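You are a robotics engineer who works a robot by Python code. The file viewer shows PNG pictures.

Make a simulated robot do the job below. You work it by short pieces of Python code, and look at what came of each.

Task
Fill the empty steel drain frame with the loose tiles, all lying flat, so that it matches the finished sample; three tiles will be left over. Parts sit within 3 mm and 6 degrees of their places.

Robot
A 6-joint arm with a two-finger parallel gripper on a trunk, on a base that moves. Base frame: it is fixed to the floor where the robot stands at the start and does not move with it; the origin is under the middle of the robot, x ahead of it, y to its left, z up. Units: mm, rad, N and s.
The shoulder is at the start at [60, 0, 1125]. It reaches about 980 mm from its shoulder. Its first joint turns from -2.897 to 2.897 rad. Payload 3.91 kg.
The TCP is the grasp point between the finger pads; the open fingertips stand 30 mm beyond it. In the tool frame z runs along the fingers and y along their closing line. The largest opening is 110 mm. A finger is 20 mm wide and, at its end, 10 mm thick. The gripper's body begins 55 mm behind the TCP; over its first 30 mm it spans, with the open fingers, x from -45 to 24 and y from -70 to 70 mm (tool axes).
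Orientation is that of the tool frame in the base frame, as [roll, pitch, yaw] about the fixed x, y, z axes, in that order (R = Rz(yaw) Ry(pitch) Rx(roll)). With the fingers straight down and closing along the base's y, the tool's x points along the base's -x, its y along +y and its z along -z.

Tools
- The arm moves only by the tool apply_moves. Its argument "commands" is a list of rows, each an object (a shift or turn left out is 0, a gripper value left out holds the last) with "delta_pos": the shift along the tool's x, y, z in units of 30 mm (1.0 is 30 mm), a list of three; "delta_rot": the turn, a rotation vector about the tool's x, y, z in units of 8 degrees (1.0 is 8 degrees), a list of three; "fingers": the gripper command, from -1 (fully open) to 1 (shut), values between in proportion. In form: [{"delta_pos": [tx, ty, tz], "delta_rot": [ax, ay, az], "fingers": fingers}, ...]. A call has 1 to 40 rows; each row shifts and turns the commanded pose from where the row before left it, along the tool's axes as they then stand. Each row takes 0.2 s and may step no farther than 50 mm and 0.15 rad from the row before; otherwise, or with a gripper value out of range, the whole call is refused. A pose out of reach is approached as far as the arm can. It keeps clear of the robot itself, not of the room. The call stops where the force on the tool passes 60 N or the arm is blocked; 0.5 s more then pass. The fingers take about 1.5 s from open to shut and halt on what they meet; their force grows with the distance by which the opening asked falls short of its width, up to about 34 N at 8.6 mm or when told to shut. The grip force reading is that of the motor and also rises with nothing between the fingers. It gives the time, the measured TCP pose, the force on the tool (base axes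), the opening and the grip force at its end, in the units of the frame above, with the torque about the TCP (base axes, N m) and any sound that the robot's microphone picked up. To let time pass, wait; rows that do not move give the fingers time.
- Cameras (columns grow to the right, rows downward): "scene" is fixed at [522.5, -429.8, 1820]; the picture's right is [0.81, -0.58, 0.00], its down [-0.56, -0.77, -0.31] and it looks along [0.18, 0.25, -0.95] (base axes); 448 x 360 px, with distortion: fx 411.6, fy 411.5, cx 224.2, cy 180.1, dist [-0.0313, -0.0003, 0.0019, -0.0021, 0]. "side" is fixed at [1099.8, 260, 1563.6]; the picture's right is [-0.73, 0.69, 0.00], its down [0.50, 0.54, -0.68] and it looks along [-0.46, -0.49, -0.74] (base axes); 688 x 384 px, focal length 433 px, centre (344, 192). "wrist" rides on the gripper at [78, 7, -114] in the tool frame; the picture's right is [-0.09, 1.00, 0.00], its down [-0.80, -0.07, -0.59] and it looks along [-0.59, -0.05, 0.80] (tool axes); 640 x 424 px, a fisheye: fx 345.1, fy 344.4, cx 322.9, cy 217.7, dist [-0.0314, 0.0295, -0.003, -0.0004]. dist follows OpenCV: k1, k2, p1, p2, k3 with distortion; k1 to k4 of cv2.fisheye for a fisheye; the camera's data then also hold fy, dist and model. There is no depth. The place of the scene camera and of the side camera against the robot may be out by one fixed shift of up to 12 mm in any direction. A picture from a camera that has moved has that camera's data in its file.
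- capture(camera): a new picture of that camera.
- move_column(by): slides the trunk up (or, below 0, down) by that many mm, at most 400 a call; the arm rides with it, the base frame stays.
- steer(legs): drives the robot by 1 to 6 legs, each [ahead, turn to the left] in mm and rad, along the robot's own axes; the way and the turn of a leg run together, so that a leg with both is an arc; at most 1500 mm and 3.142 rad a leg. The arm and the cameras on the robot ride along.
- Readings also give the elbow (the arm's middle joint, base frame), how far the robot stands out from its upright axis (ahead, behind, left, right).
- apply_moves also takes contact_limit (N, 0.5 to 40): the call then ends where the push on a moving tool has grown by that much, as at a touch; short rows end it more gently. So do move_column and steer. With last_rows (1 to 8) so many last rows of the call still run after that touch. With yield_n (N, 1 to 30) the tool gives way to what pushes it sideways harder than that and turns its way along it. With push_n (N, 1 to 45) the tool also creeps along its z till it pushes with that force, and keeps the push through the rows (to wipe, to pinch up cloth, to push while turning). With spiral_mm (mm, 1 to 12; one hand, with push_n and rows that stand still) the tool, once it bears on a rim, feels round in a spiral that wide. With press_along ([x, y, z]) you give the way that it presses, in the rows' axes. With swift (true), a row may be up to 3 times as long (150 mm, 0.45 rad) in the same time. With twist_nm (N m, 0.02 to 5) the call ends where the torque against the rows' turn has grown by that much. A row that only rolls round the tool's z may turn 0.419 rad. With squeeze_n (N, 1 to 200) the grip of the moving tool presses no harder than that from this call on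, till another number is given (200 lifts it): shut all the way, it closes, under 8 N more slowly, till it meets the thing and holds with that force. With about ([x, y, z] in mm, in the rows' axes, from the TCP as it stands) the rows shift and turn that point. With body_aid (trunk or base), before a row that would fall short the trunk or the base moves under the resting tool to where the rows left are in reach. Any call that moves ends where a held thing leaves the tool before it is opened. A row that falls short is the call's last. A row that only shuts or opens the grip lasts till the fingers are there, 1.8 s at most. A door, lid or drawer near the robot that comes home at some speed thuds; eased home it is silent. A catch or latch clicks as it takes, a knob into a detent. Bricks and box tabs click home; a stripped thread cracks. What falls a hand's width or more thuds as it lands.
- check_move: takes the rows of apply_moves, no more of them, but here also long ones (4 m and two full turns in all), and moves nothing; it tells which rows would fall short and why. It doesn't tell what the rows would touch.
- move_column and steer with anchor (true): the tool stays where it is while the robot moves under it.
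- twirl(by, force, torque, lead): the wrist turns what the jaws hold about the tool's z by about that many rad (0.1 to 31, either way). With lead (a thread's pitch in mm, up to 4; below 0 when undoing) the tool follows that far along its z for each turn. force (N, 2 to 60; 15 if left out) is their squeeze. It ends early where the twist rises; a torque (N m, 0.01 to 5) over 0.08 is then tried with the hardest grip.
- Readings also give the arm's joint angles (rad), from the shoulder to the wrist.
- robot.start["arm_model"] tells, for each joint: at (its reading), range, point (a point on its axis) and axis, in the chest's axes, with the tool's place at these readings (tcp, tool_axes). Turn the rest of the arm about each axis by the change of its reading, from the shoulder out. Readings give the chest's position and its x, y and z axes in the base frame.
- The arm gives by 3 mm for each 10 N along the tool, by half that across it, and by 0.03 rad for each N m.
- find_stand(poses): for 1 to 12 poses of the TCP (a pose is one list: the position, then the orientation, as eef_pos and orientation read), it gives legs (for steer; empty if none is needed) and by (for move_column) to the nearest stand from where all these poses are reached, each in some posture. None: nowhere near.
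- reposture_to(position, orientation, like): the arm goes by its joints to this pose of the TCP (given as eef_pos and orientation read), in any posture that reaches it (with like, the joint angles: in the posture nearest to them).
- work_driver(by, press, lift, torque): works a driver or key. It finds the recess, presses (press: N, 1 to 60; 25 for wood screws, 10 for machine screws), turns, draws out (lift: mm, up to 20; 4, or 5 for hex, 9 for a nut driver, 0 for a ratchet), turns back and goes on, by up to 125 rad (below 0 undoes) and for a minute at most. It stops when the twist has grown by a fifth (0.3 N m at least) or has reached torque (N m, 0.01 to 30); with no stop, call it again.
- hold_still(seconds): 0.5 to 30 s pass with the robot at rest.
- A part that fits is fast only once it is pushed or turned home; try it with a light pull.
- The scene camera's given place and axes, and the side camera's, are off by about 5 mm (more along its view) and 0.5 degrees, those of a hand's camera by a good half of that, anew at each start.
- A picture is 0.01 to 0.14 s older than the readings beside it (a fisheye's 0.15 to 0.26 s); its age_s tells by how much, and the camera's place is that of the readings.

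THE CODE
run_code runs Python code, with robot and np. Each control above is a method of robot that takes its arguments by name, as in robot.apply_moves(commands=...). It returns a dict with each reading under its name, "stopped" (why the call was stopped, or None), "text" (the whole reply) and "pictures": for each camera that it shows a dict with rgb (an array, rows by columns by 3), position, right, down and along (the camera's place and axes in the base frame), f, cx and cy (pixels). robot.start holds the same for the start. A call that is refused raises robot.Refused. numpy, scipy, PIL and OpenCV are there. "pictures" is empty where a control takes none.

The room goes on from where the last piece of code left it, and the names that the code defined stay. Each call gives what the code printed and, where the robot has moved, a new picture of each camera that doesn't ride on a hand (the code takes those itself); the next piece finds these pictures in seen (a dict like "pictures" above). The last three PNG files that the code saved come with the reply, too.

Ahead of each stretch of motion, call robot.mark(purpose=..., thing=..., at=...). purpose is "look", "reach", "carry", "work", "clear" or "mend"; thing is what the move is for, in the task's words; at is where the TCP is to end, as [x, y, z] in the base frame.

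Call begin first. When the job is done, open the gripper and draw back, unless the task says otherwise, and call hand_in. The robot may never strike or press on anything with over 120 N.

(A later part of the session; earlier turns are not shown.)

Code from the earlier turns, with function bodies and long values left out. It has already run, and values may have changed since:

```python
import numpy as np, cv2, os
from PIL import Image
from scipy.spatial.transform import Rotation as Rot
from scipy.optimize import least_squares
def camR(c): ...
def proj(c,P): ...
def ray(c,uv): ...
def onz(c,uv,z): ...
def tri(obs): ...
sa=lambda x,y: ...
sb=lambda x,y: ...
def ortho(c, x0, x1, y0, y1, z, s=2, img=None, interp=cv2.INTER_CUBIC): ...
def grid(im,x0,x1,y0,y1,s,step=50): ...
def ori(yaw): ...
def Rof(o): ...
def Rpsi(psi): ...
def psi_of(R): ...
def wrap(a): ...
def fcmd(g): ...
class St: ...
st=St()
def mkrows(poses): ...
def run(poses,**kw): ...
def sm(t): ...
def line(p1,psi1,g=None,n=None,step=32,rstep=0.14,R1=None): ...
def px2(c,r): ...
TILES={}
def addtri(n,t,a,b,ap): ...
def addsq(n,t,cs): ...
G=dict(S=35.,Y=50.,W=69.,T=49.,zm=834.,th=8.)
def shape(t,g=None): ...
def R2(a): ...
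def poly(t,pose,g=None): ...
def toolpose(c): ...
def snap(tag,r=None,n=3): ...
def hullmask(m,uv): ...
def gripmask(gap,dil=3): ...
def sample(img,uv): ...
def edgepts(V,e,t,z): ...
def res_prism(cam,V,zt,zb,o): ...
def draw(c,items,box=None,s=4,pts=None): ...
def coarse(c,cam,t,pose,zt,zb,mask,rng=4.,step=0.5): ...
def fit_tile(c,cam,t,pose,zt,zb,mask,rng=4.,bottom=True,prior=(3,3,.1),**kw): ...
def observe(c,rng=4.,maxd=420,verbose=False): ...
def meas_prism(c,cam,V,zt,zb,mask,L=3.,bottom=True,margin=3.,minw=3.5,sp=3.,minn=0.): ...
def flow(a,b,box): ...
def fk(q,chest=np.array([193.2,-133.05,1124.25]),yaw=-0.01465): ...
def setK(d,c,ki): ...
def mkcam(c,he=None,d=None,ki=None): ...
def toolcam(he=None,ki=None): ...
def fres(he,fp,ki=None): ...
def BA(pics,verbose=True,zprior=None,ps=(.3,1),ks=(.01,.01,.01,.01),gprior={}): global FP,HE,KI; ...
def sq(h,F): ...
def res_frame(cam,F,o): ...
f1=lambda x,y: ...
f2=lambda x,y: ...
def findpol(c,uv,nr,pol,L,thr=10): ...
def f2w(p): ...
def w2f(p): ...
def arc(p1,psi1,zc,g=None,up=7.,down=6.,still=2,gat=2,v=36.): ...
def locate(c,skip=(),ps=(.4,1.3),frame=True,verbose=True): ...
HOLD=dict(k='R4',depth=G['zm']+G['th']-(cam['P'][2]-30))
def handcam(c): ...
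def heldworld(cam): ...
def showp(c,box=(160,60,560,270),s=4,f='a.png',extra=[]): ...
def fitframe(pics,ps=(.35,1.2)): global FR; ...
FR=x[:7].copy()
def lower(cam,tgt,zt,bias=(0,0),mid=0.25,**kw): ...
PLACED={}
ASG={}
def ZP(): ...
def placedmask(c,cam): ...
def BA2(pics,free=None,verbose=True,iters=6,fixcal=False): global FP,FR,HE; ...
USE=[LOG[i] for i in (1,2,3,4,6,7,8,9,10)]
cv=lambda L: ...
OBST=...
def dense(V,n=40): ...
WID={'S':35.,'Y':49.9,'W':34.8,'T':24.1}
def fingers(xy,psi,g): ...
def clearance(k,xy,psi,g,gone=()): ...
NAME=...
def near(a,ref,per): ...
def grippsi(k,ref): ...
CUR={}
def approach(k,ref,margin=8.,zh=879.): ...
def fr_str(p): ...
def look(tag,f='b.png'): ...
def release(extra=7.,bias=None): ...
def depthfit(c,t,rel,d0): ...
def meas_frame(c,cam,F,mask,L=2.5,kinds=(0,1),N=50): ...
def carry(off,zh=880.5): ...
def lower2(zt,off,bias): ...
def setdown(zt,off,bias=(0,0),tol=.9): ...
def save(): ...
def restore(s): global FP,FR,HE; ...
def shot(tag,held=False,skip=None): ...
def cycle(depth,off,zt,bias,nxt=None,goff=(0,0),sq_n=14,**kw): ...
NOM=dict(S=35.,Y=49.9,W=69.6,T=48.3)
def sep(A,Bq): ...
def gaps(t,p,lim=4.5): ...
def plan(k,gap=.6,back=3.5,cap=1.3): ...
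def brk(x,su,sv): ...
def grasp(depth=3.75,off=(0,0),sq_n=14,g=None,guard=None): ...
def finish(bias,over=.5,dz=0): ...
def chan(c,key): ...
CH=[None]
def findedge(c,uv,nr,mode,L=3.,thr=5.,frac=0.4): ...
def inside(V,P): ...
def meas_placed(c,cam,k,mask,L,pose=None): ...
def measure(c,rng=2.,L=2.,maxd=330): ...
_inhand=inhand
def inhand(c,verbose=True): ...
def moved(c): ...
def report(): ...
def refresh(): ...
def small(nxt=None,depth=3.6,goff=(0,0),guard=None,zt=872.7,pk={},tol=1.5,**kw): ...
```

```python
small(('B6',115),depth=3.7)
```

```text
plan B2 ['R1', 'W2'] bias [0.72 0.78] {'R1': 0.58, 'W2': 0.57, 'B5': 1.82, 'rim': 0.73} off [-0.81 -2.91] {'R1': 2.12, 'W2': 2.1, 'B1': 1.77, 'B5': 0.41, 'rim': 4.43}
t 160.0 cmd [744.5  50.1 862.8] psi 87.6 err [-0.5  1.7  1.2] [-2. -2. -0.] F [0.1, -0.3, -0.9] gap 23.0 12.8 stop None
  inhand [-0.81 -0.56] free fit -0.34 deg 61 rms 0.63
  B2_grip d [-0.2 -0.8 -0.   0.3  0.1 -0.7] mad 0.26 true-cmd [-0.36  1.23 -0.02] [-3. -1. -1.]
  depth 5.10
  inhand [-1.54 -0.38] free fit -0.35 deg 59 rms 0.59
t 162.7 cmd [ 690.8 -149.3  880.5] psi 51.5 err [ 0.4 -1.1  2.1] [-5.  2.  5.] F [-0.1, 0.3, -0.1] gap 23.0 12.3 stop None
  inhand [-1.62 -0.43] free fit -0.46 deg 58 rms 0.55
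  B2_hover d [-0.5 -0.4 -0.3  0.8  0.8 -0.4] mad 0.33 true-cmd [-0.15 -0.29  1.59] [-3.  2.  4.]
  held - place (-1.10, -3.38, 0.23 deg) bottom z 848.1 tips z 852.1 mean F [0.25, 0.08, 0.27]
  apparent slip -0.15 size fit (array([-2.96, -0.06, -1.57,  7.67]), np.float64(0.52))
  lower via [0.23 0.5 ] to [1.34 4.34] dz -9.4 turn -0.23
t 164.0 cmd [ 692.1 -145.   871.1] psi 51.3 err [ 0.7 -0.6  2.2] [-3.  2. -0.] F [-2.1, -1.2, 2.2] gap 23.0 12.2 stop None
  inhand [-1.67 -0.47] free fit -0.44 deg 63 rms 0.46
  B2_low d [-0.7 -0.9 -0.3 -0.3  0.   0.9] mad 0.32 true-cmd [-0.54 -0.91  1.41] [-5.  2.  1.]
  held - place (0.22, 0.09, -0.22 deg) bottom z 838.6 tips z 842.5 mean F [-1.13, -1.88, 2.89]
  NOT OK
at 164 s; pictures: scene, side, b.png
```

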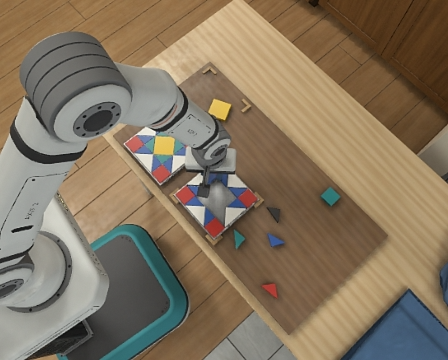

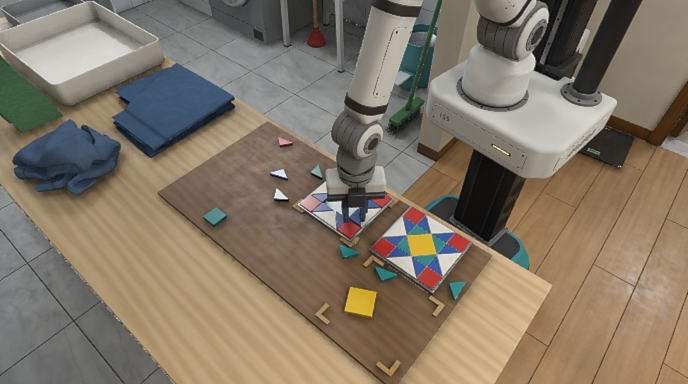

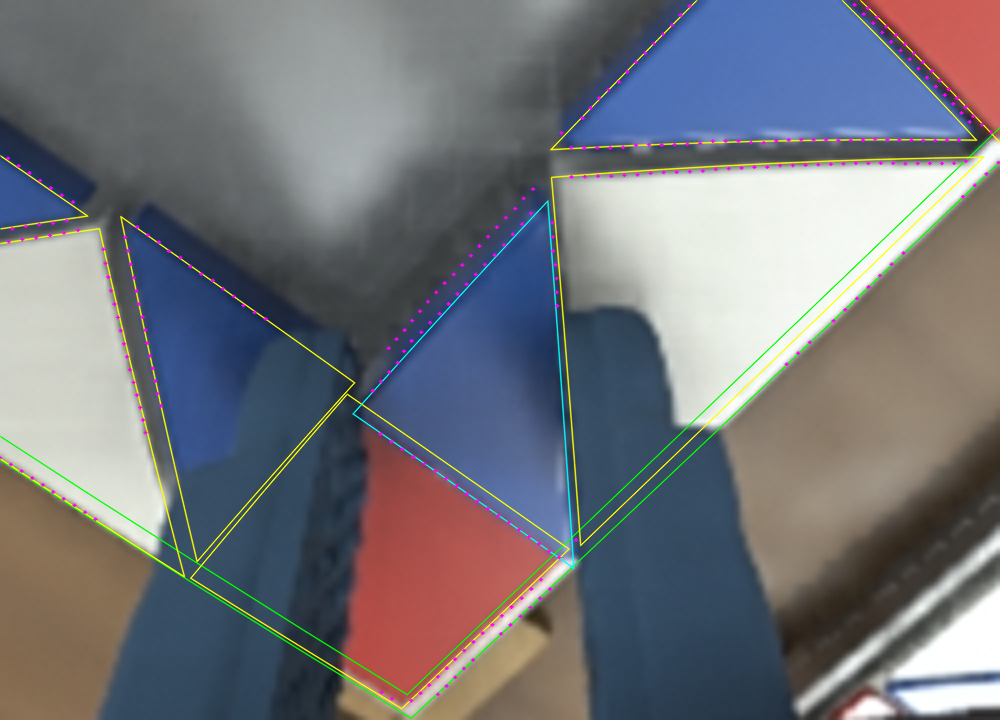

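```python
def easeup(dz=1.2,dxy=(0,0)):
    e=st.p+[*dxy,dz];run([(e,st.R,None)]*3);print('  mean F',st.r.get('mean force'))
easeup(1.1)
release();approach('B6',115)
```

```text
t 164.7 cmd [ 692.1 -145.   872.2] psi 51.3 err [ 0.9 -0.5  2.3] [-2.  1. -1.] F [-0.2, -0.3, -0.5] gap 23.0 12.5 stop None
  mean F [0.23, 0.1, -0.27]
t 165.5 cmd [ 692.1 -145.   872.2] psi 51.3 err [ 1.1 -0.5  2.1] [-3.  2. -1.] F [0.6, 0.1, 0.1] gap 31.4 0.1 stop None
  B2_rel d [ 0.1 -0.2 -0.6  0.1  0.4  0.4] mad 0.39 true-cmd [ 0.48 -0.04  0.82] [-5.  2.  0.]
  placed: R4 -0.6 -0.4 -0.0; R2 0.3 0.1 0.1; R3 -0.4 0.4 -0.0; R1 0.3 -0.4 0.1; W1 -0.8 0.8 0.1; W2 0.6 0.1 0.3; W4 0.6 0.5 -0.0; W3 -0.2 -0.3 -0.1; B3 -1.7 1.2 0.6; B4 1.1 0.1 0.0; B8 0.0 -0.1 -0.5; B1 -0.2 -1.5 -1.1; B5 -1.7 0.2 -0.7; B7 -0.7 -0.6 -0.4; B2 0.4 1.0 -0.5
t 168.6 cmd [ 717.  -366.2  879. ] psi 115.3 err [-2.2 -0.6  1.6] [ 1. -4.  0.] F [0.2, 0.2, -0.8] gap 32.3 0.1 stop None
  B6_over d [0.8 0.6 0.7 1.4 0.1 1.3] mad 0.21 true-cmd [-1.93 -0.2   1.81] [ 2. -3.  2.]
  tile [ 716.94 -366.25   -2.7 ] this view [ 0.03 -0.06  0.  ] 79 rms 0.35 psi 115.3 room [(20.6, 'XK'), (54.6, 'T4')]
at 169 s; pictures: scene, side, c.png, a.png
```

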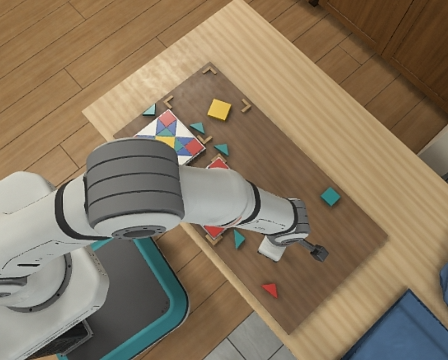

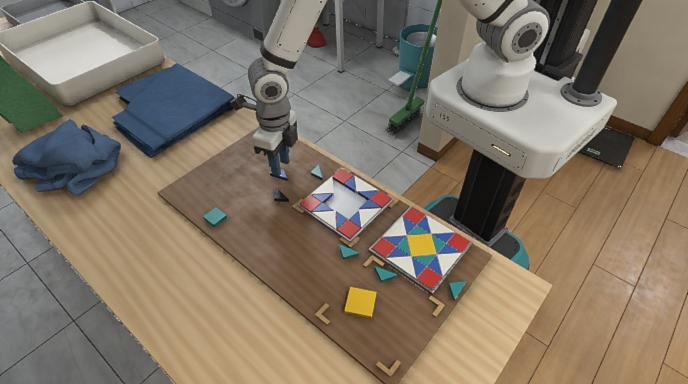

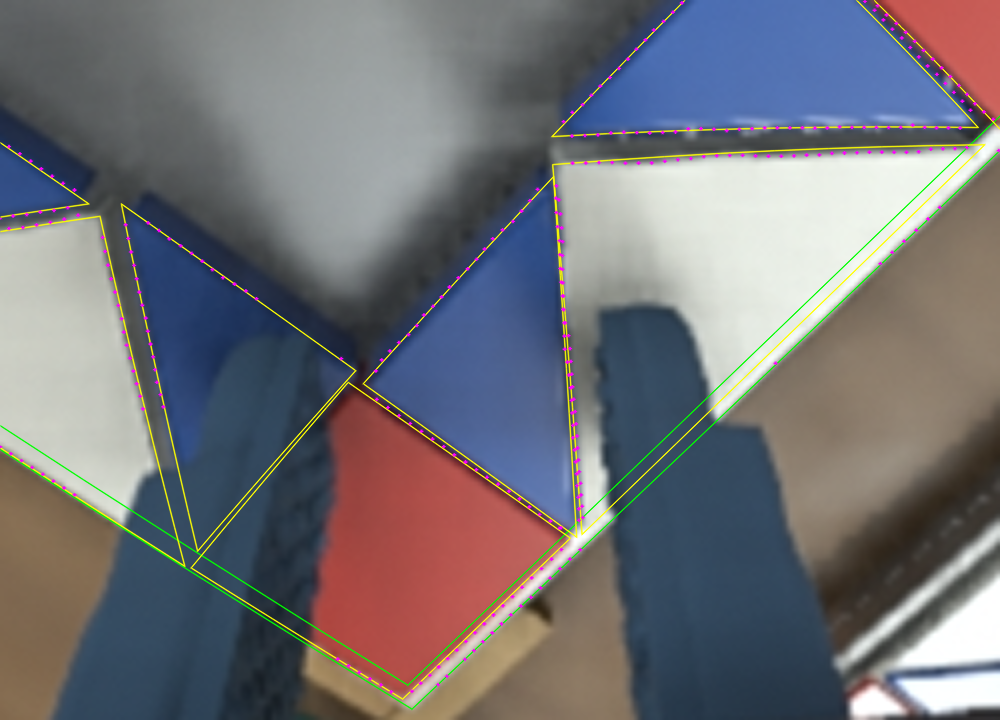

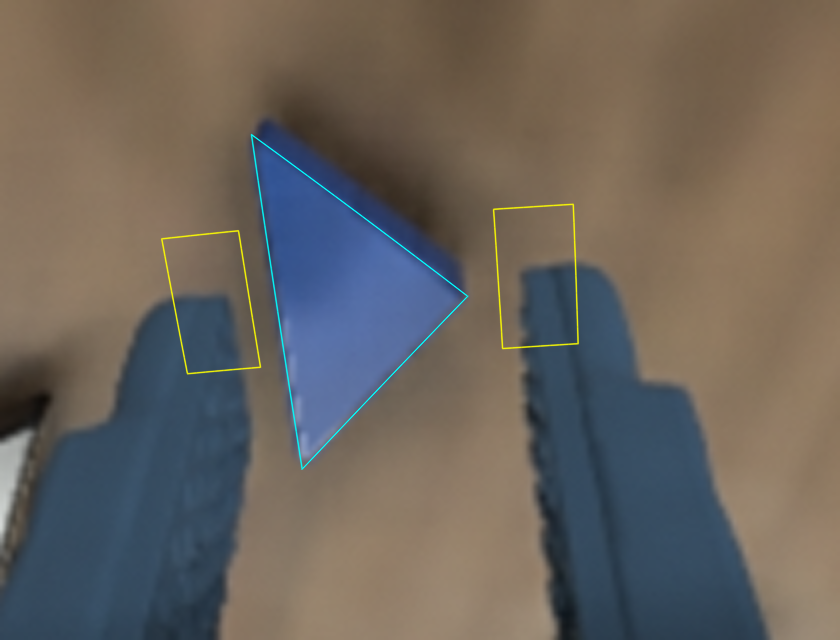

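```python
small(('T4',59),depth=3.6,zt=872.9)
```

```text
plan B6 ['R4', 'W1'] bias [-1.07 -0.11] {'R4': 0.58, 'W1': 0.55, 'B4': 3.52, 'B7': 0.75, 'rim': 1.4} off [0.46 3.58] {'R4': 2.11, 'W1': 2.08, 'B7': 2.25}
t 170.8 cmd [ 718.9 -366.1  862.4] psi 115.2 err [-0.8  1.1  2. ] [ 1. -4.  2.] F [0.3, -1.1, 1.0] gap 23.2 12.4 stop None
  inhand [-0.39  0.13] free fit -0.02 deg 56 rms 0.36
  B6_grip d [ 0.7 -0.4  0.9  0.2 -0.5 -0.5] mad 0.23 true-cmd [-1.05  0.55  1.96] [ 1. -3.  2.]
  depth 3.44
  inhand [-0.32  0.13] free fit 0.01 deg 56 rms 0.36
t 173.8 cmd [ 647.5 -239.6  880.5] psi 51.4 err [-0.3  0.6  0.4] [-1. -4.  2.] F [-0.3, 0.9, 0.6] gap 23.2 12.6 stop None
  inhand [-0.44  0.05] free fit 0.02 deg 70 rms 0.44
  B6_hover d [-0.9  0.4  0.9 -1.6 -1.   1.9] mad 0.36 true-cmd [-0.66  1.38  1.26] [-3. -4.  4.]
  held - place (0.04, 4.80, 0.23 deg) bottom z 846.2 tips z 851.8 mean F [0.2, -0.43, -0.34]
  apparent slip -0.21 size fit (array([-0.87,  0.1 ,  1.57,  4.24]), np.float64(0.45))
  lower via [ 0.55 -1.17] to [-0.55 -5.01] dz -8.9 turn -0.23
t 175.1 cmd [ 647.  -244.6  871.6] psi 51.2 err [-0.8  2.1  1.3] [ 0. -7.  1.] F [2.6, 1.1, 0.4] gap 23.2 12.8 stop None
  inhand [-0.57  0.13] free fit -0.08 deg 53 rms 0.55
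  B6_low d [ 0.  -0.  -0.2 -1.   0.1  1. ] mad 0.39 true-cmd [-0.49  1.48  0.56] [-2. -7.  2.]
  held - place (-0.95, -0.03, -0.14 deg) bottom z 836.6 tips z 842.2 mean F [2.26, 0.88, -0.13]
  ok
t 175.9 cmd [ 647.  -244.6  871.6] psi 51.2 err [-1.3 -0.7  0.3] [-9. -1.  1.] F [-0.9, 0.1, 1.1] gap 31.2 0.0 stop None
  B6_rel d [-0.1  0.4  0.1 -0.8 -1.3  1.3] mad 0.35 true-cmd [-1.04  0.77  0.54] [-9. -3.  3.]
  placed: R4 -0.7 -0.5 -0.1; R2 0.2 0.1 0.1; R3 -0.5 0.4 -0.0; R1 0.3 -0.4 0.1; W1 -0.9 0.8 0.2; W2 0.6 0.1 0.3; W4 0.6 0.5 -0.0; W3 -0.3 -0.3 -0.1; B3 -1.8 1.3 0.7; B4 1.1 0.1 0.0; B8 0.0 -0.1 -0.5; B1 -0.2 -1.4 -1.1; B5 -1.7 0.2 -0.8; B7 -0.7 -0.5 -0.5; B2 0.2 1.1 -0.0; B6 -1.0 -0.4 -0.0
t 177.6 cmd [ 655.8 -312.7  879. ] psi 59.4 err [-0.2  2.2  2.1] [-1. -5.  2.] F [0.0, 0.3, 1.3] gap 32.5 0.1 stop None
  T4_over d [-1.1 -1.6 -0.2 -1.1  0.2  0.4] mad 0.38 true-cmd [-1.43  0.81  1.82] [-2. -4.  4.]
  tile [ 655.81 -312.61   -0.53] this view [0.07 0.12 0.  ] 78 rms 0.52 psi 59.4 room [(14.9, 'fb3'), (15.7, 'frame')]
at 178 s; pictures: scene, side, b.png, c.png, a.png
```

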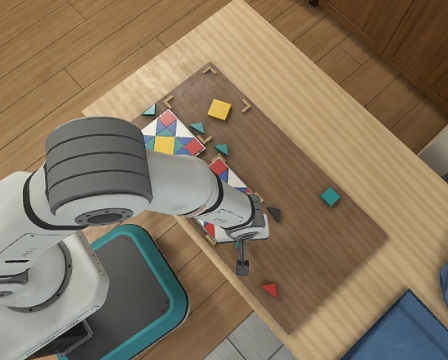

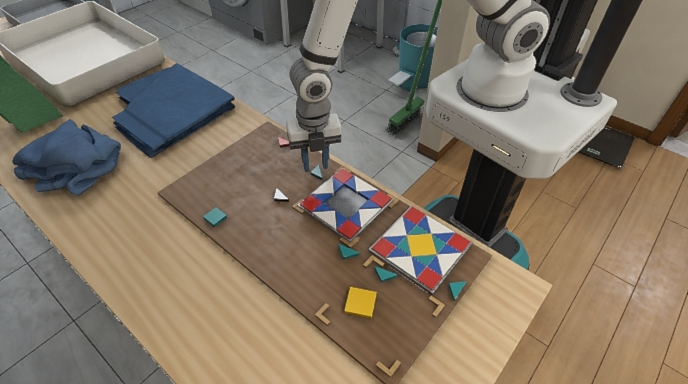

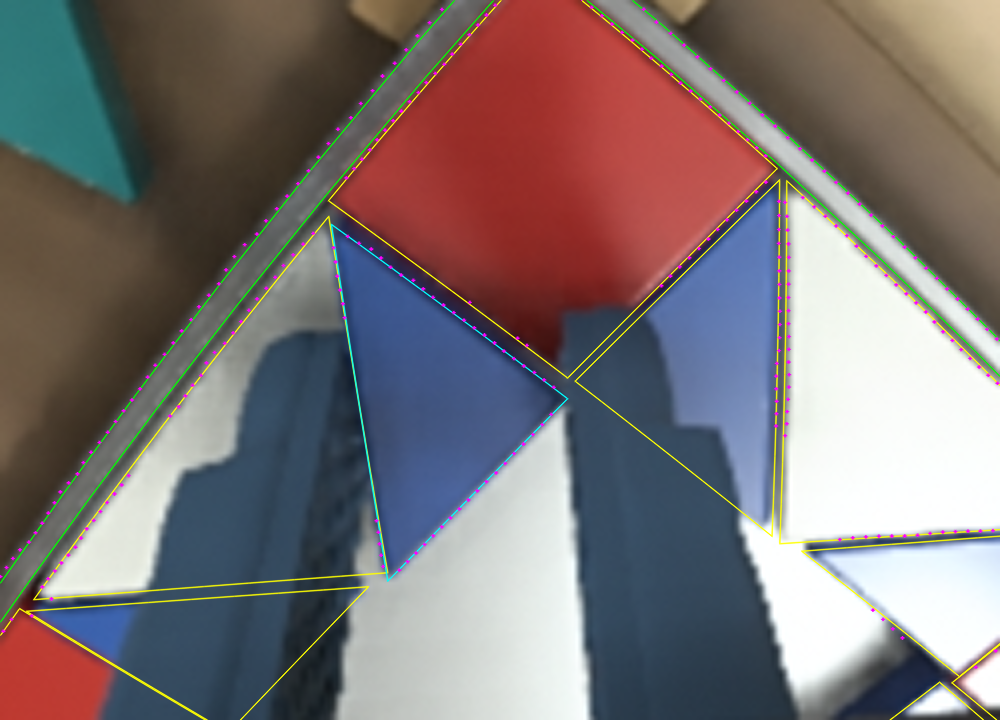

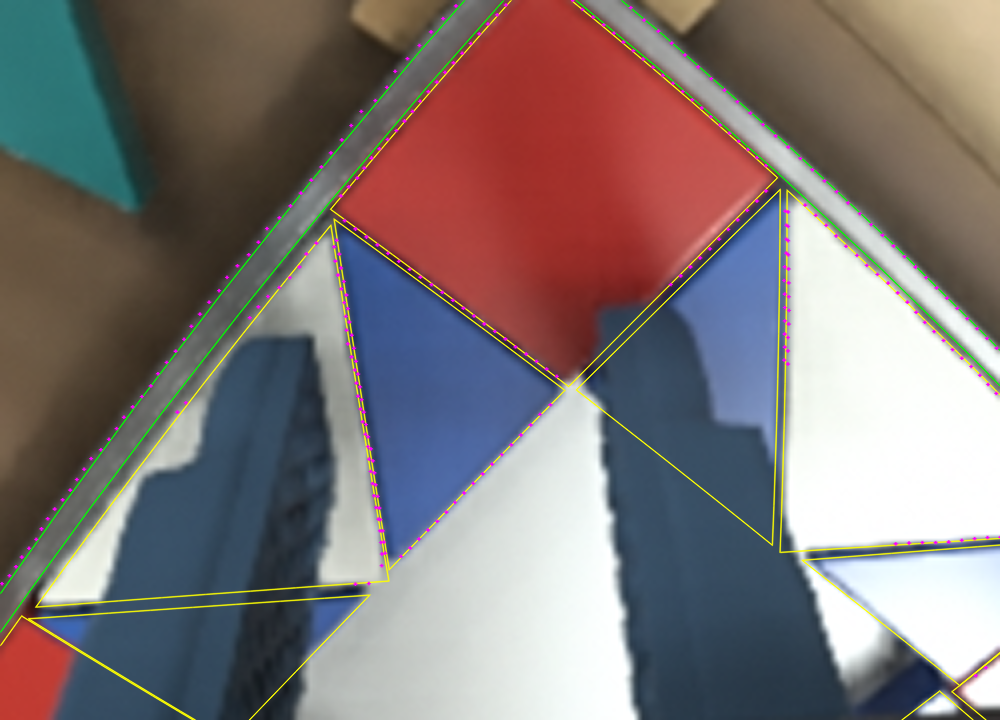

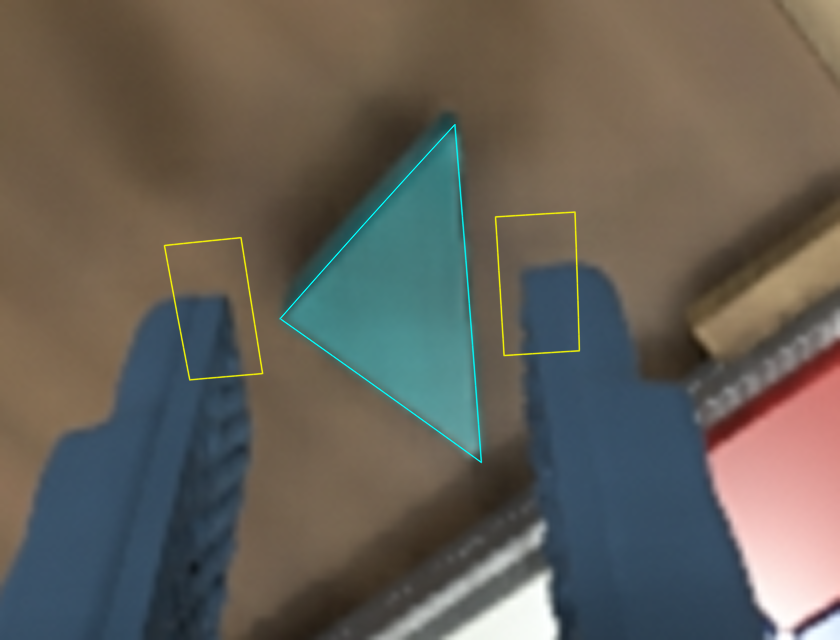

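```python
_plan=plan
def plan(k,want=2.2,out=.6,**kw):
    tg=ASG[k];t=TILES[k]['t'];b=np.sign(tg[:2])*out;best=None
    for du in np.arange(-5,5.01,.25):
        for dv in np.arange(-5,5.01,.25):
            if du*np.sign(tg[0])>0.5 or dv*np.sign(tg[1])>0.5: continue
            A=poly(t,tg+[du,dv,0],NOM);g=min(sep(A,poly(T['t'],w2f(T['pose']),NOM)) for n,T in PLACED.items() if n[0] in 'BT' or n[0]=='W')
            sc=min(g,want)-.05*np.hypot(du,dv)
            if best is None or sc>best[0]: best=(sc,np.array([du,dv]))
    off=best[1];print('  plan',k,'bias',b,gaps(t,tg+np.r_[b,0],3),'off',off,gaps(t,tg+np.r_[off,0],3));return off,b
small(depth=3.6,zt=872.9,tol=1.2)
```

```text
plan T4 bias [ 0.6 -0.6] {'R2': 0.63, 'W1': 1.92, 'W4': 2.56, 'B4': 0.35, 'B8': 0.4, 'B6': 2.38} off [-3.25  1.75] {'W1': 2.2, 'B4': 2.7, 'B5': 2.25}
t 179.7 cmd [ 657.3 -313.3  862.4] psi 59.2 err [-1.7 -0.3  1.7] [ 2. -3. -2.] F [-0.9, -1.1, -0.2] gap 23.3 12.3 stop None
  inhand [ 1.21 -0.53] free fit -0.26 deg 65 rms 0.55
  T4_grip d [ 0.7 -0.6 -0.3 -0.7 -0.7 -0.3] mad 0.36 true-cmd [-1.06 -0.1   0.5 ] [ 1. -3. -2.]
  depth 4.93
  inhand [ 0.49 -0.38] free fit -0.01 deg 63 rms 0.57
t 181.6 cmd [ 694.7 -218.1  880.5] psi 51.4 err [ 0.4  0.5 -0.3] [ 3.  1. -2.] F [0.2, -0.6, 0.5] gap 23.3 12.7 stop None
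  inhand [ 0.51 -0.43] free fit 0.30 deg 64 rms 0.58
  T4_hover d [ 0.3  0.3 -0.2 -0.6 -1.9  0.9] mad 0.37 true-cmd [ 0.84  0.98 -0.37] [ 1. -0. -1.]
  held - place (-2.24, 2.64, 0.04 deg) bottom z 846.0 tips z 850.1 mean F [0.08, 0.25, -0.29]
  apparent slip 0.04 size fit (array([ 0.17, -0.31, -1.56,  5.73]), np.float64(0.58))
  lower via [-0.9 -1. ] to [ 3.19 -2.9 ] dz -7.2 turn -0.04
t 182.9 cmd [ 697.9 -221.   873.3] psi 51.4 err [0.7 1.6 2.4] [ 3.  1. -1.] F [0.6, 0.2, 0.0] gap 23.3 13.3 stop None
  inhand [ 0.43 -0.45] free fit -0.23 deg 63 rms 0.37
  T4_low d [-0.2 -0.4 -0.7 -1.3 -1.9  1.8] mad 0.31 true-cmd [0.49 1.47 0.43] [ 1. -1.  1.]
  held - place (0.27, -0.17, -0.07 deg) bottom z 839.6 tips z 843.7 mean F [0.14, 0.23, -0.23]
  ok
t 183.9 cmd [ 697.9 -221.   873.3] psi 51.4 err [0.6 1.7 2.2] [-4. -7. -2.] F [-0.2, 1.2, -0.3] gap 31.3 0.1 stop None
  T4_rel d [-0.5  0.1 -0.8 -0.4 -1.   2. ] mad 0.30 true-cmd [0.06 1.79 0.32] [-4. -8.  1.]
  placed: R4 -0.6 -0.4 -0.0; R2 0.1 0.0 0.1; R3 -0.5 0.4 -0.0; R1 0.2 -0.4 0.1; W1 -0.9 0.7 0.1; W2 0.6 0.1 0.3; W4 0.5 0.4 -0.0; W3 -0.3 -0.2 -0.1; B3 -1.8 1.3 0.7; B4 1.1 -0.0 0.1; B8 -0.0 -0.1 -0.6; B1 -0.3 -1.4 -1.0; B5 -1.8 0.2 -0.8; B7 -1.2 -0.3 -0.2; B2 -0.0 1.1 -0.1; B6 -1.1 -0.4 -0.1; T4 -0.1 0.1 -0.1
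at 184 s; pictures: scene, side, b.png, c.png
```

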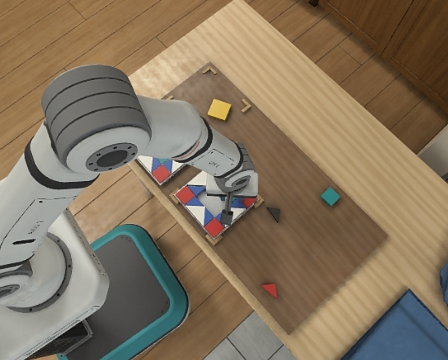

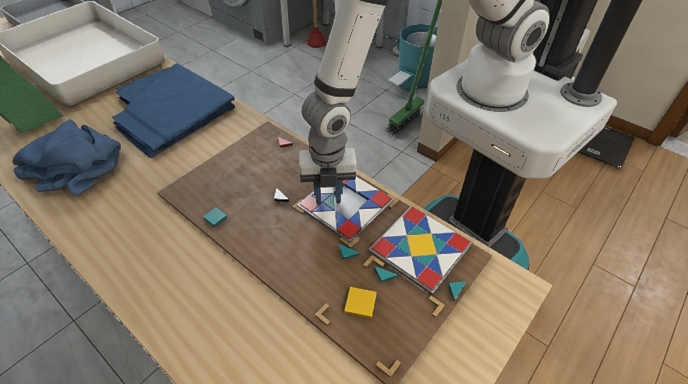

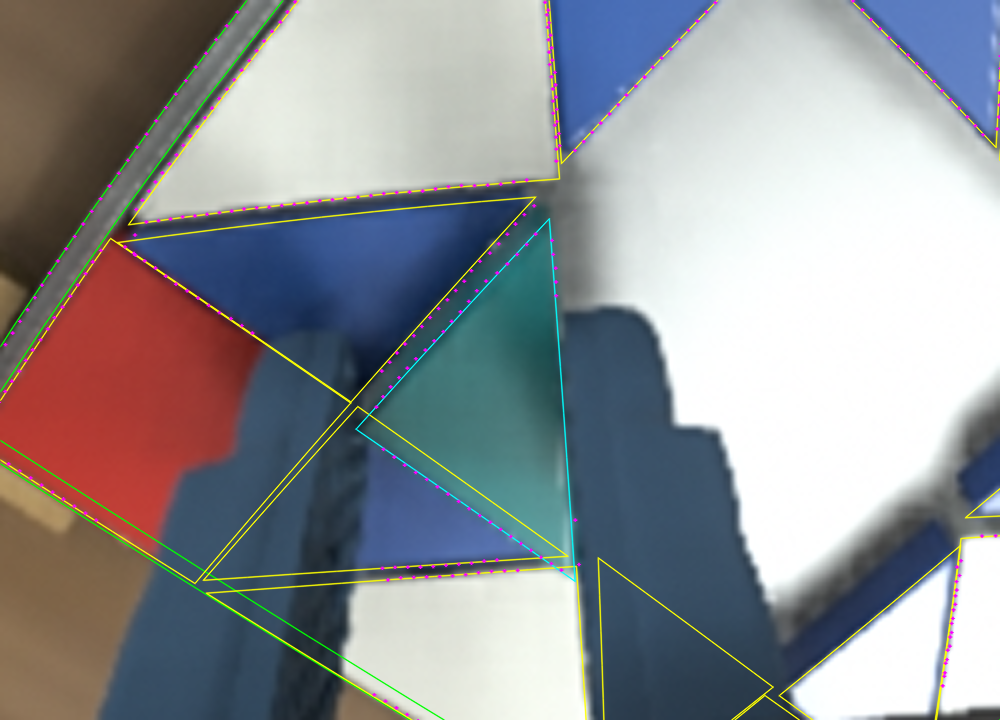

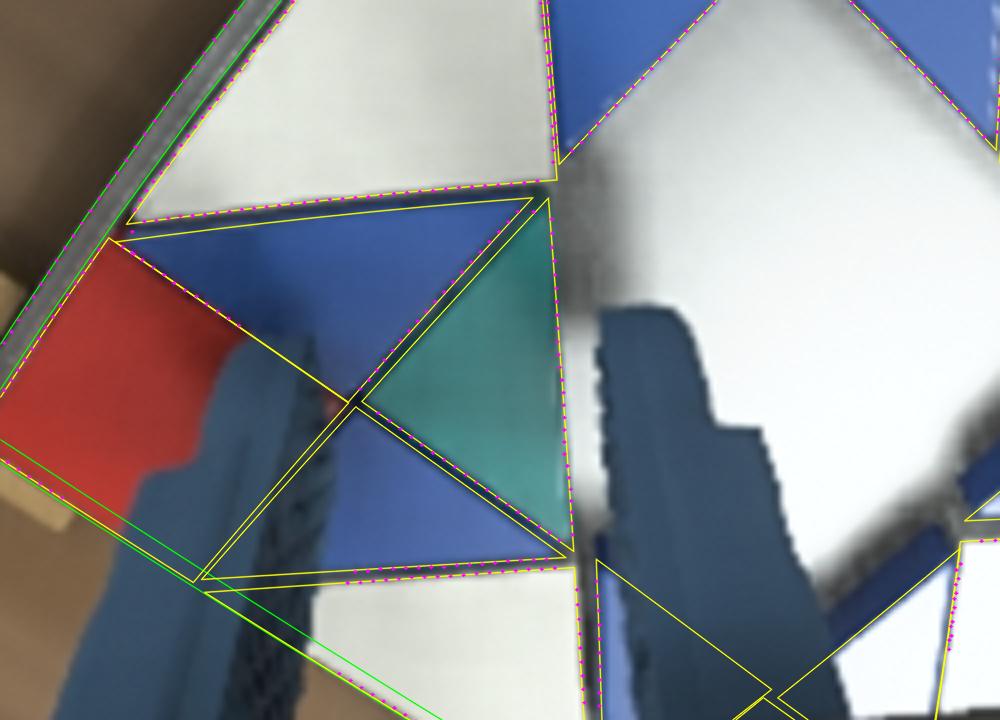

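```python
q=[q for q in USE if q['tag']=='B6_over'][0];hc=handcam(q);hc['rgb']=q['rgb']
# rectify the plane of the fingers' near faces (x=-9.5 in hand axes)
s=16;ys=np.arange(-42,42,1/s);zs=np.arange(-2,-36,-1/s);Y,Z=np.meshgrid(ys,zs)
uv=proj(hc,np.c_[np.full(Y.size,-9.5),Y.ravel(),Z.ravel()]).astype(np.float32)
im=cv2.remap(q['rgb'],uv[:,0].reshape(Y.shape),uv[:,1].reshape(Y.shape),cv2.INTER_CUBIC)
for y in (q['gap']/2,q['gap']/2+10):
    for sg in (1,-1): cv2.line(im,(int((sg*y+42)*s),0),(int((sg*y+42)*s),im.shape[0]),(255,255,0),1)
for z in (30,26.5): cv2.line(im,(0,int((z-2)*s)),(im.shape[1],int((z-2)*s)),(0,255,0),1)
Image.fromarray(im).save('a.png')
print(TILES['T1'],[q['tag'] for q in USE if 'T1' in q['obs']])
ims=[]
for tag in ('R1_over','B1_over','B2_over'):
    q=[q for q in USE if q['tag']==tag][0];ims.append(grid(ortho(mkcam(q),620,720,50,130,837.8,6),620,720,50,130,6,10))
Image.fromarray(np.hstack(ims)).save('b.png')
```

```text
{'t': 'T', 'pose': array([664.1705,  96.7634,  -1.4034]), 'sd': array([0.1913, 0.2013, 0.0071]), 'good': np.True_} ['stand', 'B2_over', 'B2_grip']
at 184 s; pictures: a.png, b.png
```

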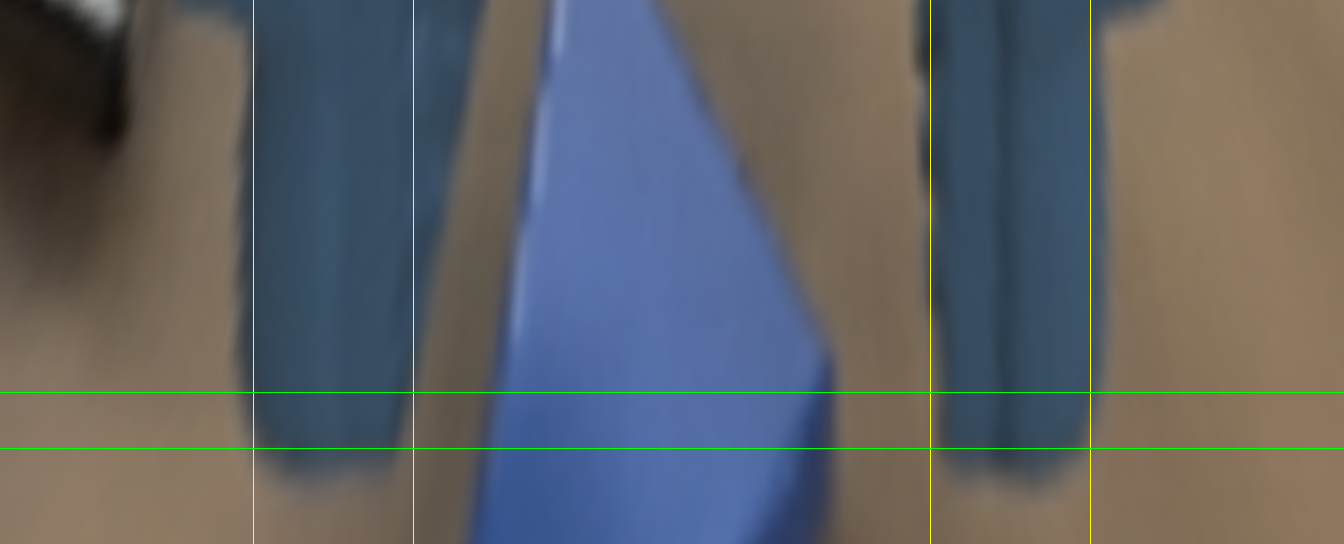

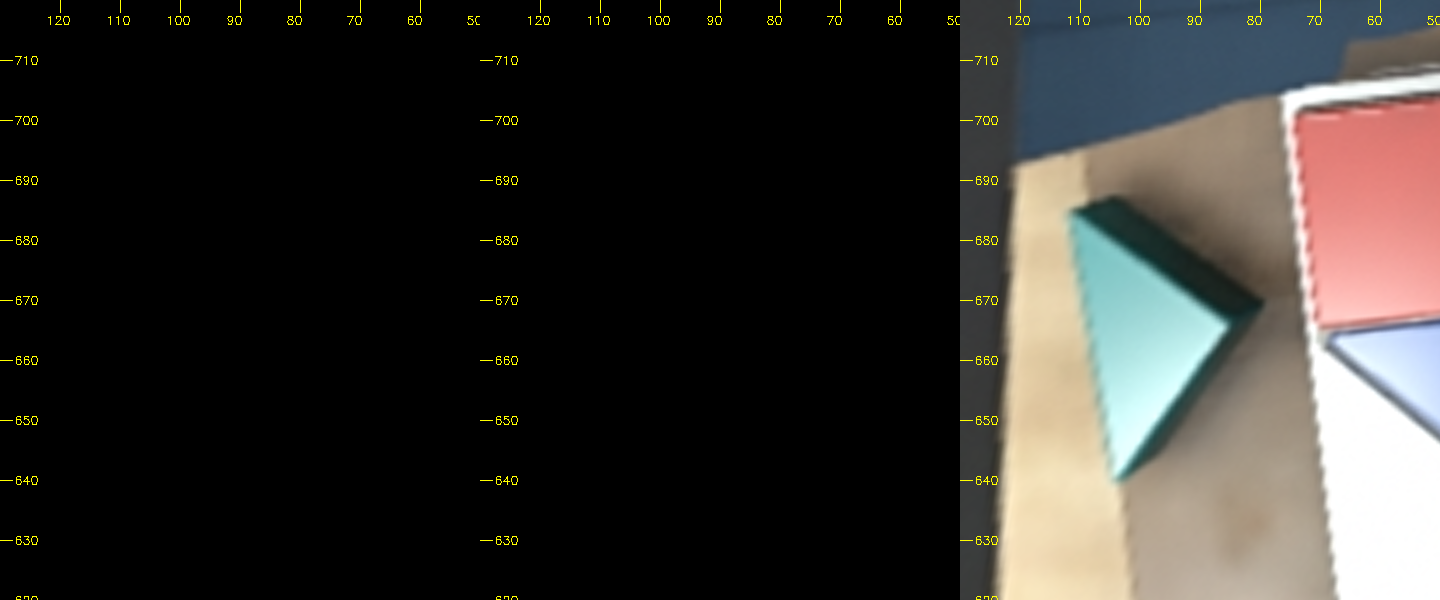

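```python
def approach(k,ref,margin=8.,zh=878.,off=(0,0)):
    T=TILES[k];psi=grippsi(k,np.radians(ref));g=WID[T['t']]+margin;CUR.update(k=k,psi=psi,g=g)
    xy=T['pose'][:2]+R2(psi)@np.array(off,float)
    robot.mark(purpose='reach',thing=NAME[k[0]],at=[float(xy[0]),float(xy[1]),863.8])
    run(arc([*xy,zh],psi,897,g=g,up=8,down=5,still=3))
    c,cam=shot(k+'_over');CUR['cam']=cam
    p,o,e=fit_tile(c,cam,T['t'],T['pose'],G['zm']+G['th'],G['zm'],gripmask(c['gap']),2);CUR['pose']=p
    psi=grippsi(k,psi);xy=p[:2]+R2(psi)@np.array(off,float)
    print('  tile',T['pose'].round(2),'this view',(p-T['pose']).round(2),len(o),'rms %.2f'%e,'psi %.1f'%np.degrees(psi),'room',clearance(k,xy,psi,g),'tool-aim',(R2(-psi)@(cam['P'][:2]-xy)).round(2))
    it=[(cam,poly(T['t'],p),G['zm']+G['th'],(0,255,255))]+[(cam,V,833.8,(255,255,0)) for V in fingers(xy,psi,g)]+[(cam,V,837.8 if n in('sample','frame') else 833.8,(0,255,0)) for n,V in OBST.items() if np.linalg.norm(dense(V)-xy,axis=1).min()<40]
    Image.fromarray(draw(c,it,(220,60,430,240),5)).save('a.png')
approach('T1',9,margin=5.3,zh=875.5,off=(0,1.5))
c=USE[-1]
Image.fromarray(grid(ortho(mkcam(c),610,710,50,130,837.8,10),610,710,50,130,10,10)).save('b.png')
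```

```text
t 187.5 cmd [663.9  98.2 875.5] psi 9.6 err [-1.2 -0.8  0.2] [-9. -5. -5.] F [0.0, -0.8, 0.7] gap 30.4 0.0 stop None
  T1_over d [-0.2  1.  -0.3  0.   0.1  1. ] mad 0.25 true-cmd [-0.62  0.77 -0.86] [-8. -3. -3.]
  tile [664.34  96.46  -1.4 ] this view [ 0.05 -0.04  0.  ] 73 rms 0.42 psi 9.7 room [(0.1, 'sample'), (31.1, 'C')] tool-aim [-0.64  1.23]
at 187 s; pictures: scene, side, a.png, b.png
```

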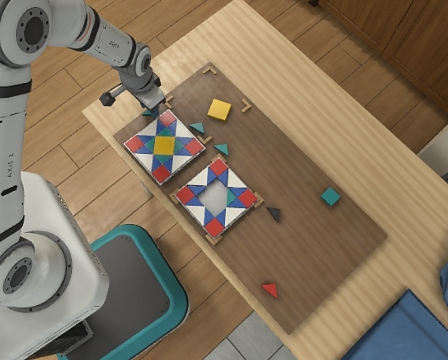

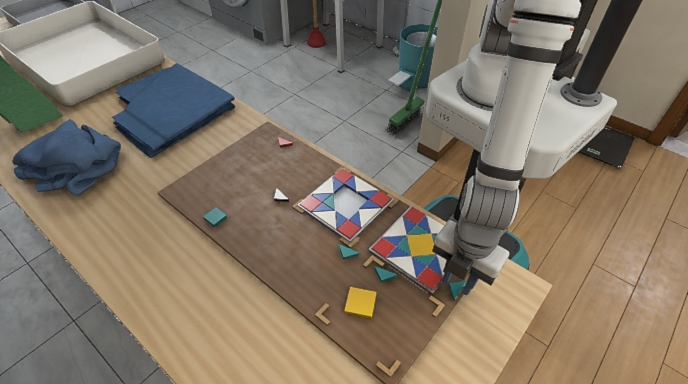

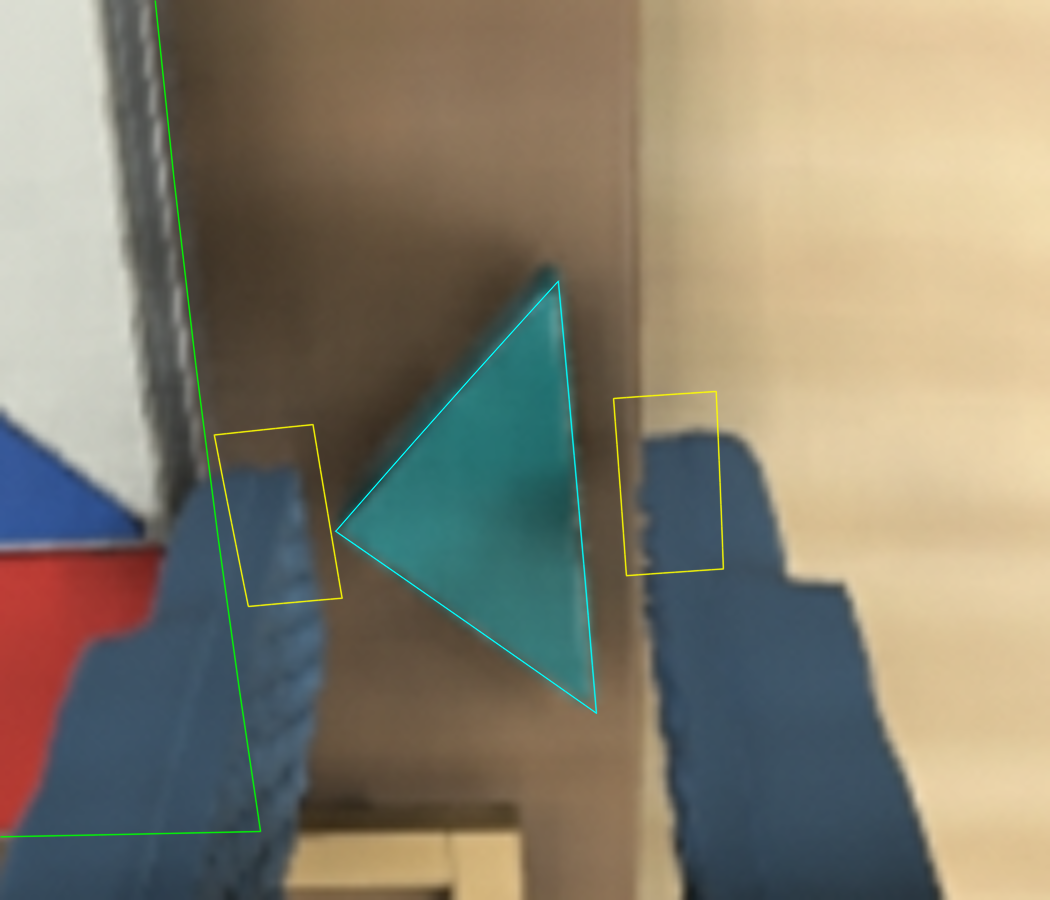

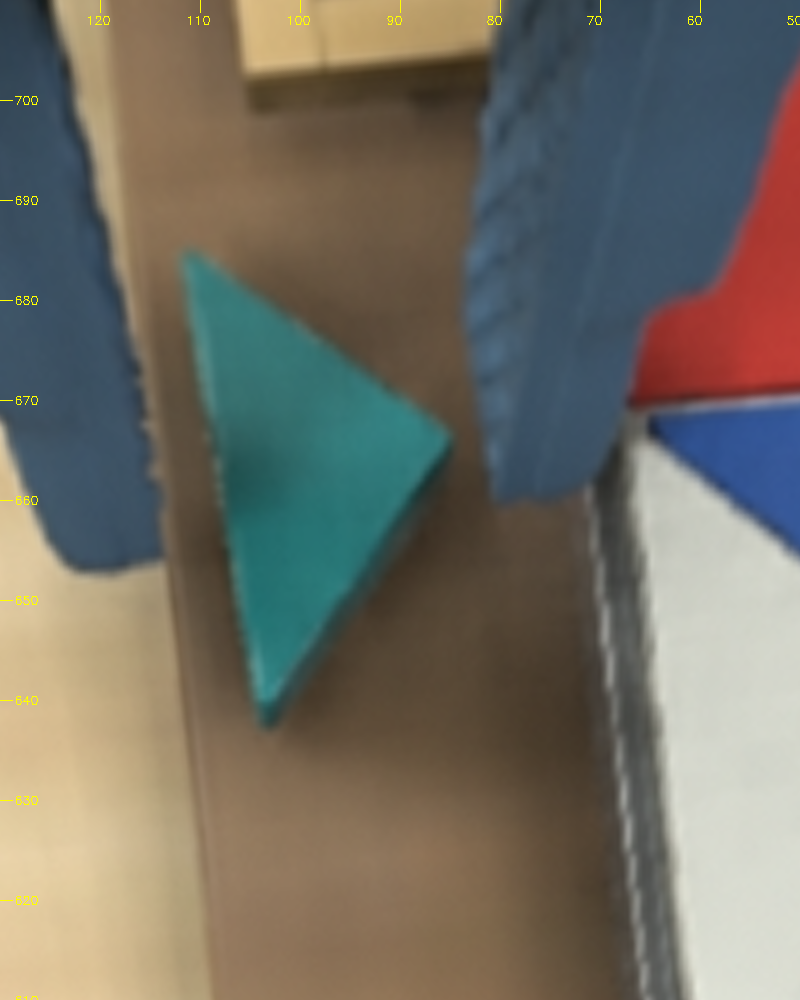

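```python
def grasp(depth=3.75,off=(0,0),sq_n=14,g=None,guard=None,dpsi=0.):
    k=CUR['k'];T=TILES[k];cam=CUR['cam'];p=CUR['pose'];psi=grippsi(k,CUR['psi'])
    tg=np.r_[p[:2]+R2(psi)@np.array(off,float),G['zm']+G['th']-depth+30];d=tg-cam['P'];R=Rot.from_euler('z',wrap(psi+dpsi-psi_of(cam['R']))).as_matrix()@st.R;p0=st.p.copy()
    P=[(p0+d*[.8,.8,.3],R,g),(p0+d*[1,1,.7],R,None),(p0+d,R,None),(p0+d,R,None)]
    if guard:
        P[0]=(p0+d*[1,1,.3],R,g);P[1]=(p0+d*[1,1,.65],R,None)
        r=run(P,contact_limit=guard)
        if r['stopped']: raise RuntimeError('touched')
        P=[]
    r=run(P+[(p0+d,R,0)],squeeze_n=sq_n)
    T['at']='hand';HOLD.clear();HOLD.update(k=k,depth=depth,a=near(0,wrap(T['pose'][2]-psi),np.pi/2),rel=np.array([-off[0],0,0.]))
    c,cam=shot(k+'_grip',held=True)
    HOLD['depth']=G['zm']+G['th']-(cam['P'][2]-30);print('  depth %.2f'%HOLD['depth']);inhand(c)
    return r['finger_gap']
gap=grasp(3.6,off=(-.64,2.7),guard=3.5,dpsi=np.radians(-2.5))
c=USE[-1]
Image.fromarray(draw(c,[(handcam(c),poly('T',HOLD['rel']),-30+HOLD['depth'],(0,255,255))],(240,85,400,250),6,c['ho'][:,3:5])).save('a.png')
```

```text
t 188.6 cmd [663.9  98.2 865.1] psi 7.4 err [-0.3  1.   0.1] [-6. -3. -0.] F [0.0, -0.5, -1.0] gap 30.4 0.1 stop None
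t 189.6 cmd [663.9  98.2 865.1] psi 7.4 err [-1.3  0.2 -0.8] [-1. -6.  3.] F [-0.4, -1.0, 1.4] gap 23.6 11.7 stop None
  inhand [-1.35 -0.27] free fit 0.76 deg 58 rms 0.48
  T1_grip d [ 0.3 -0.1  0.5 -1.1 -0.6  0.4] mad 0.16 true-cmd [-0.24  0.63 -0.34] [-1. -6.  3.]
  depth 3.08
  inhand [-1.07 -0.32] free fit 0.68 deg 58 rms 0.48
at 190 s; pictures: scene, side, a.png
```

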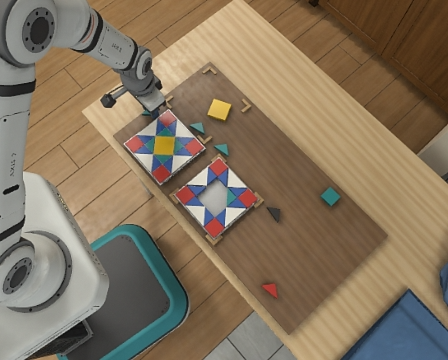

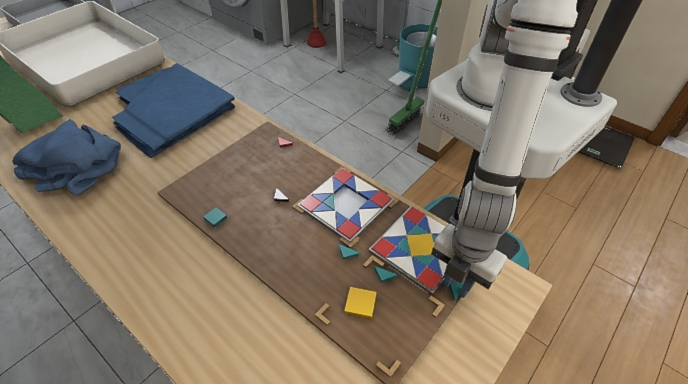

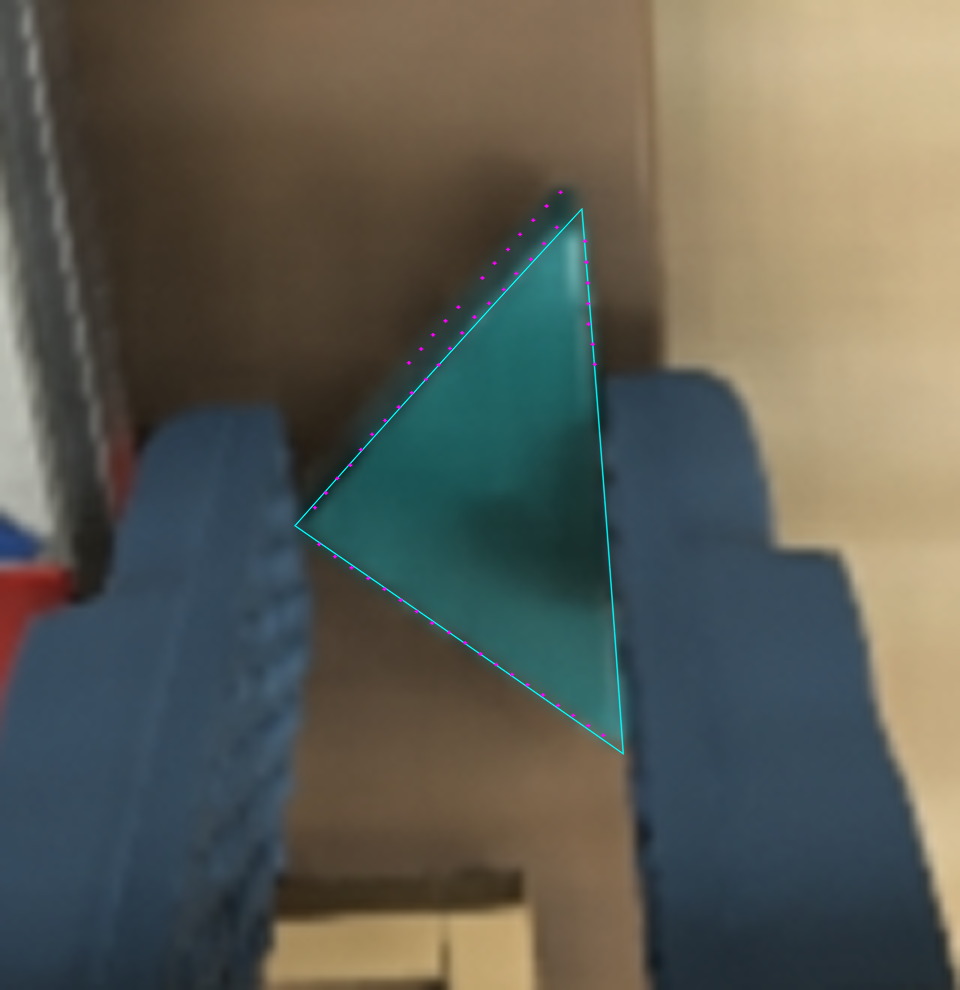

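```python
def carry(off,zh=880.5,up=15):
    k=HOLD['k'];T=TILES[k];tgt=ASG[k].copy();w=f2w(tgt+np.r_[off,0]);psi0=psi_of(st.R);rel=HOLD['rel'].copy()
    psi=near(w[2]-rel[2],psi0,np.pi/2 if T['t'] in 'SY' else 2*np.pi)
    tgt[2]=wrap(psi+rel[2]-FR[2]);CUR['tgt']=tgt
    xy=w[:2]-R2(psi)@rel[:2]
    robot.mark(purpose='carry',thing=NAME[k[0]],at=[*map(float,f2w(tgt)[:2]),872.])
    pre=[(st.p+[0,0,4],st.R,None)];P=arc([*xy,zh],psi,899,up=up,down=5)
    run(pre+P)
    c,cam=look(k+'_hover');dx=HOLD['rel'][0]-rel[0];CUR['slip']=dx/.53
    print('  apparent slip %.2f'%CUR['slip'],'size fit',depthfit(c,T['t'],HOLD['rel'],HOLD['depth']))
    return c,cam
def place(out=.9,zt=872.8,tol=1.1):
    k=HOLD['k'];off,bias=plan(k,out=out);CUR['ob']=(off,bias)
    carry(off);e=w2f(CUR['hw'])-CUR['tgt']
    if abs(CUR['slip'])>.9 or np.hypot(*(e[:2]-off))>3 or abs(wrap(e[2]))>.04: print('CHECK HOLD');return False
    if setdown(zt,off,bias,tol=tol): release();return True
    return False
if place(): approach('T3',-71,margin=6)
```

```text
plan T1 bias [-0.9 -0.9] {'R4': 0.75, 'W1': 0.66, 'W3': 1.83, 'B3': 2.37, 'B7': 1.29, 'B6': 0.58} off [0.75 1.75] {'W1': 2.29, 'W3': 2.26, 'B4': 2.91, 'B7': 2.94, 'T4': 2.42}
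t 193.1 cmd [ 646.8 -223.9  880.5] psi -38.8 err [-0.7 -0.5  2.5] [-3. -3. -0.] F [-0.4, 0.0, -0.7] gap 23.6 11.7 stop None
  inhand [-1.21 -0.45] free fit 0.66 deg 53 rms 0.44
  T1_hover d [ 0.8  0.2 -0.6 -0.5  0.3 -2.6] mad 0.28 true-cmd [ 0.54 -0.58  1.49] [-3. -2. -3.]
  held - place (1.10, 1.03, -0.18 deg) bottom z 846.1 tips z 852.0 mean F [0.3, -0.31, -0.3]
  apparent slip -0.26 size fit (array([-1.55, -0.36, -1.56,  3.88]), np.float64(0.42))
  lower via [-0.43  0.68] to [-1.77 -2.14] dz -9.2 turn 0.18
t 194.4 cmd [ 645.  -226.1  871.3] psi -38.6 err [-0.   1.5  1.9] [-2. -1. -3.] F [0.1, 2.5, 3.4] gap 23.6 11.6 stop None
  inhand [-1.03 -0.47] free fit 0.62 deg 53 rms 0.34
  T1_low d [-0.1  0.1 -0.5  0.2 -1.6  0.8] mad 0.27 true-cmd [0.47 1.06 0.92] [-0. -3. -4.]
  held - place (-0.65, 0.68, -0.04 deg) bottom z 836.3 tips z 842.2 mean F [0.35, 2.53, 2.77]
  NOT OK
at 194 s; pictures: scene, side, b.png
```

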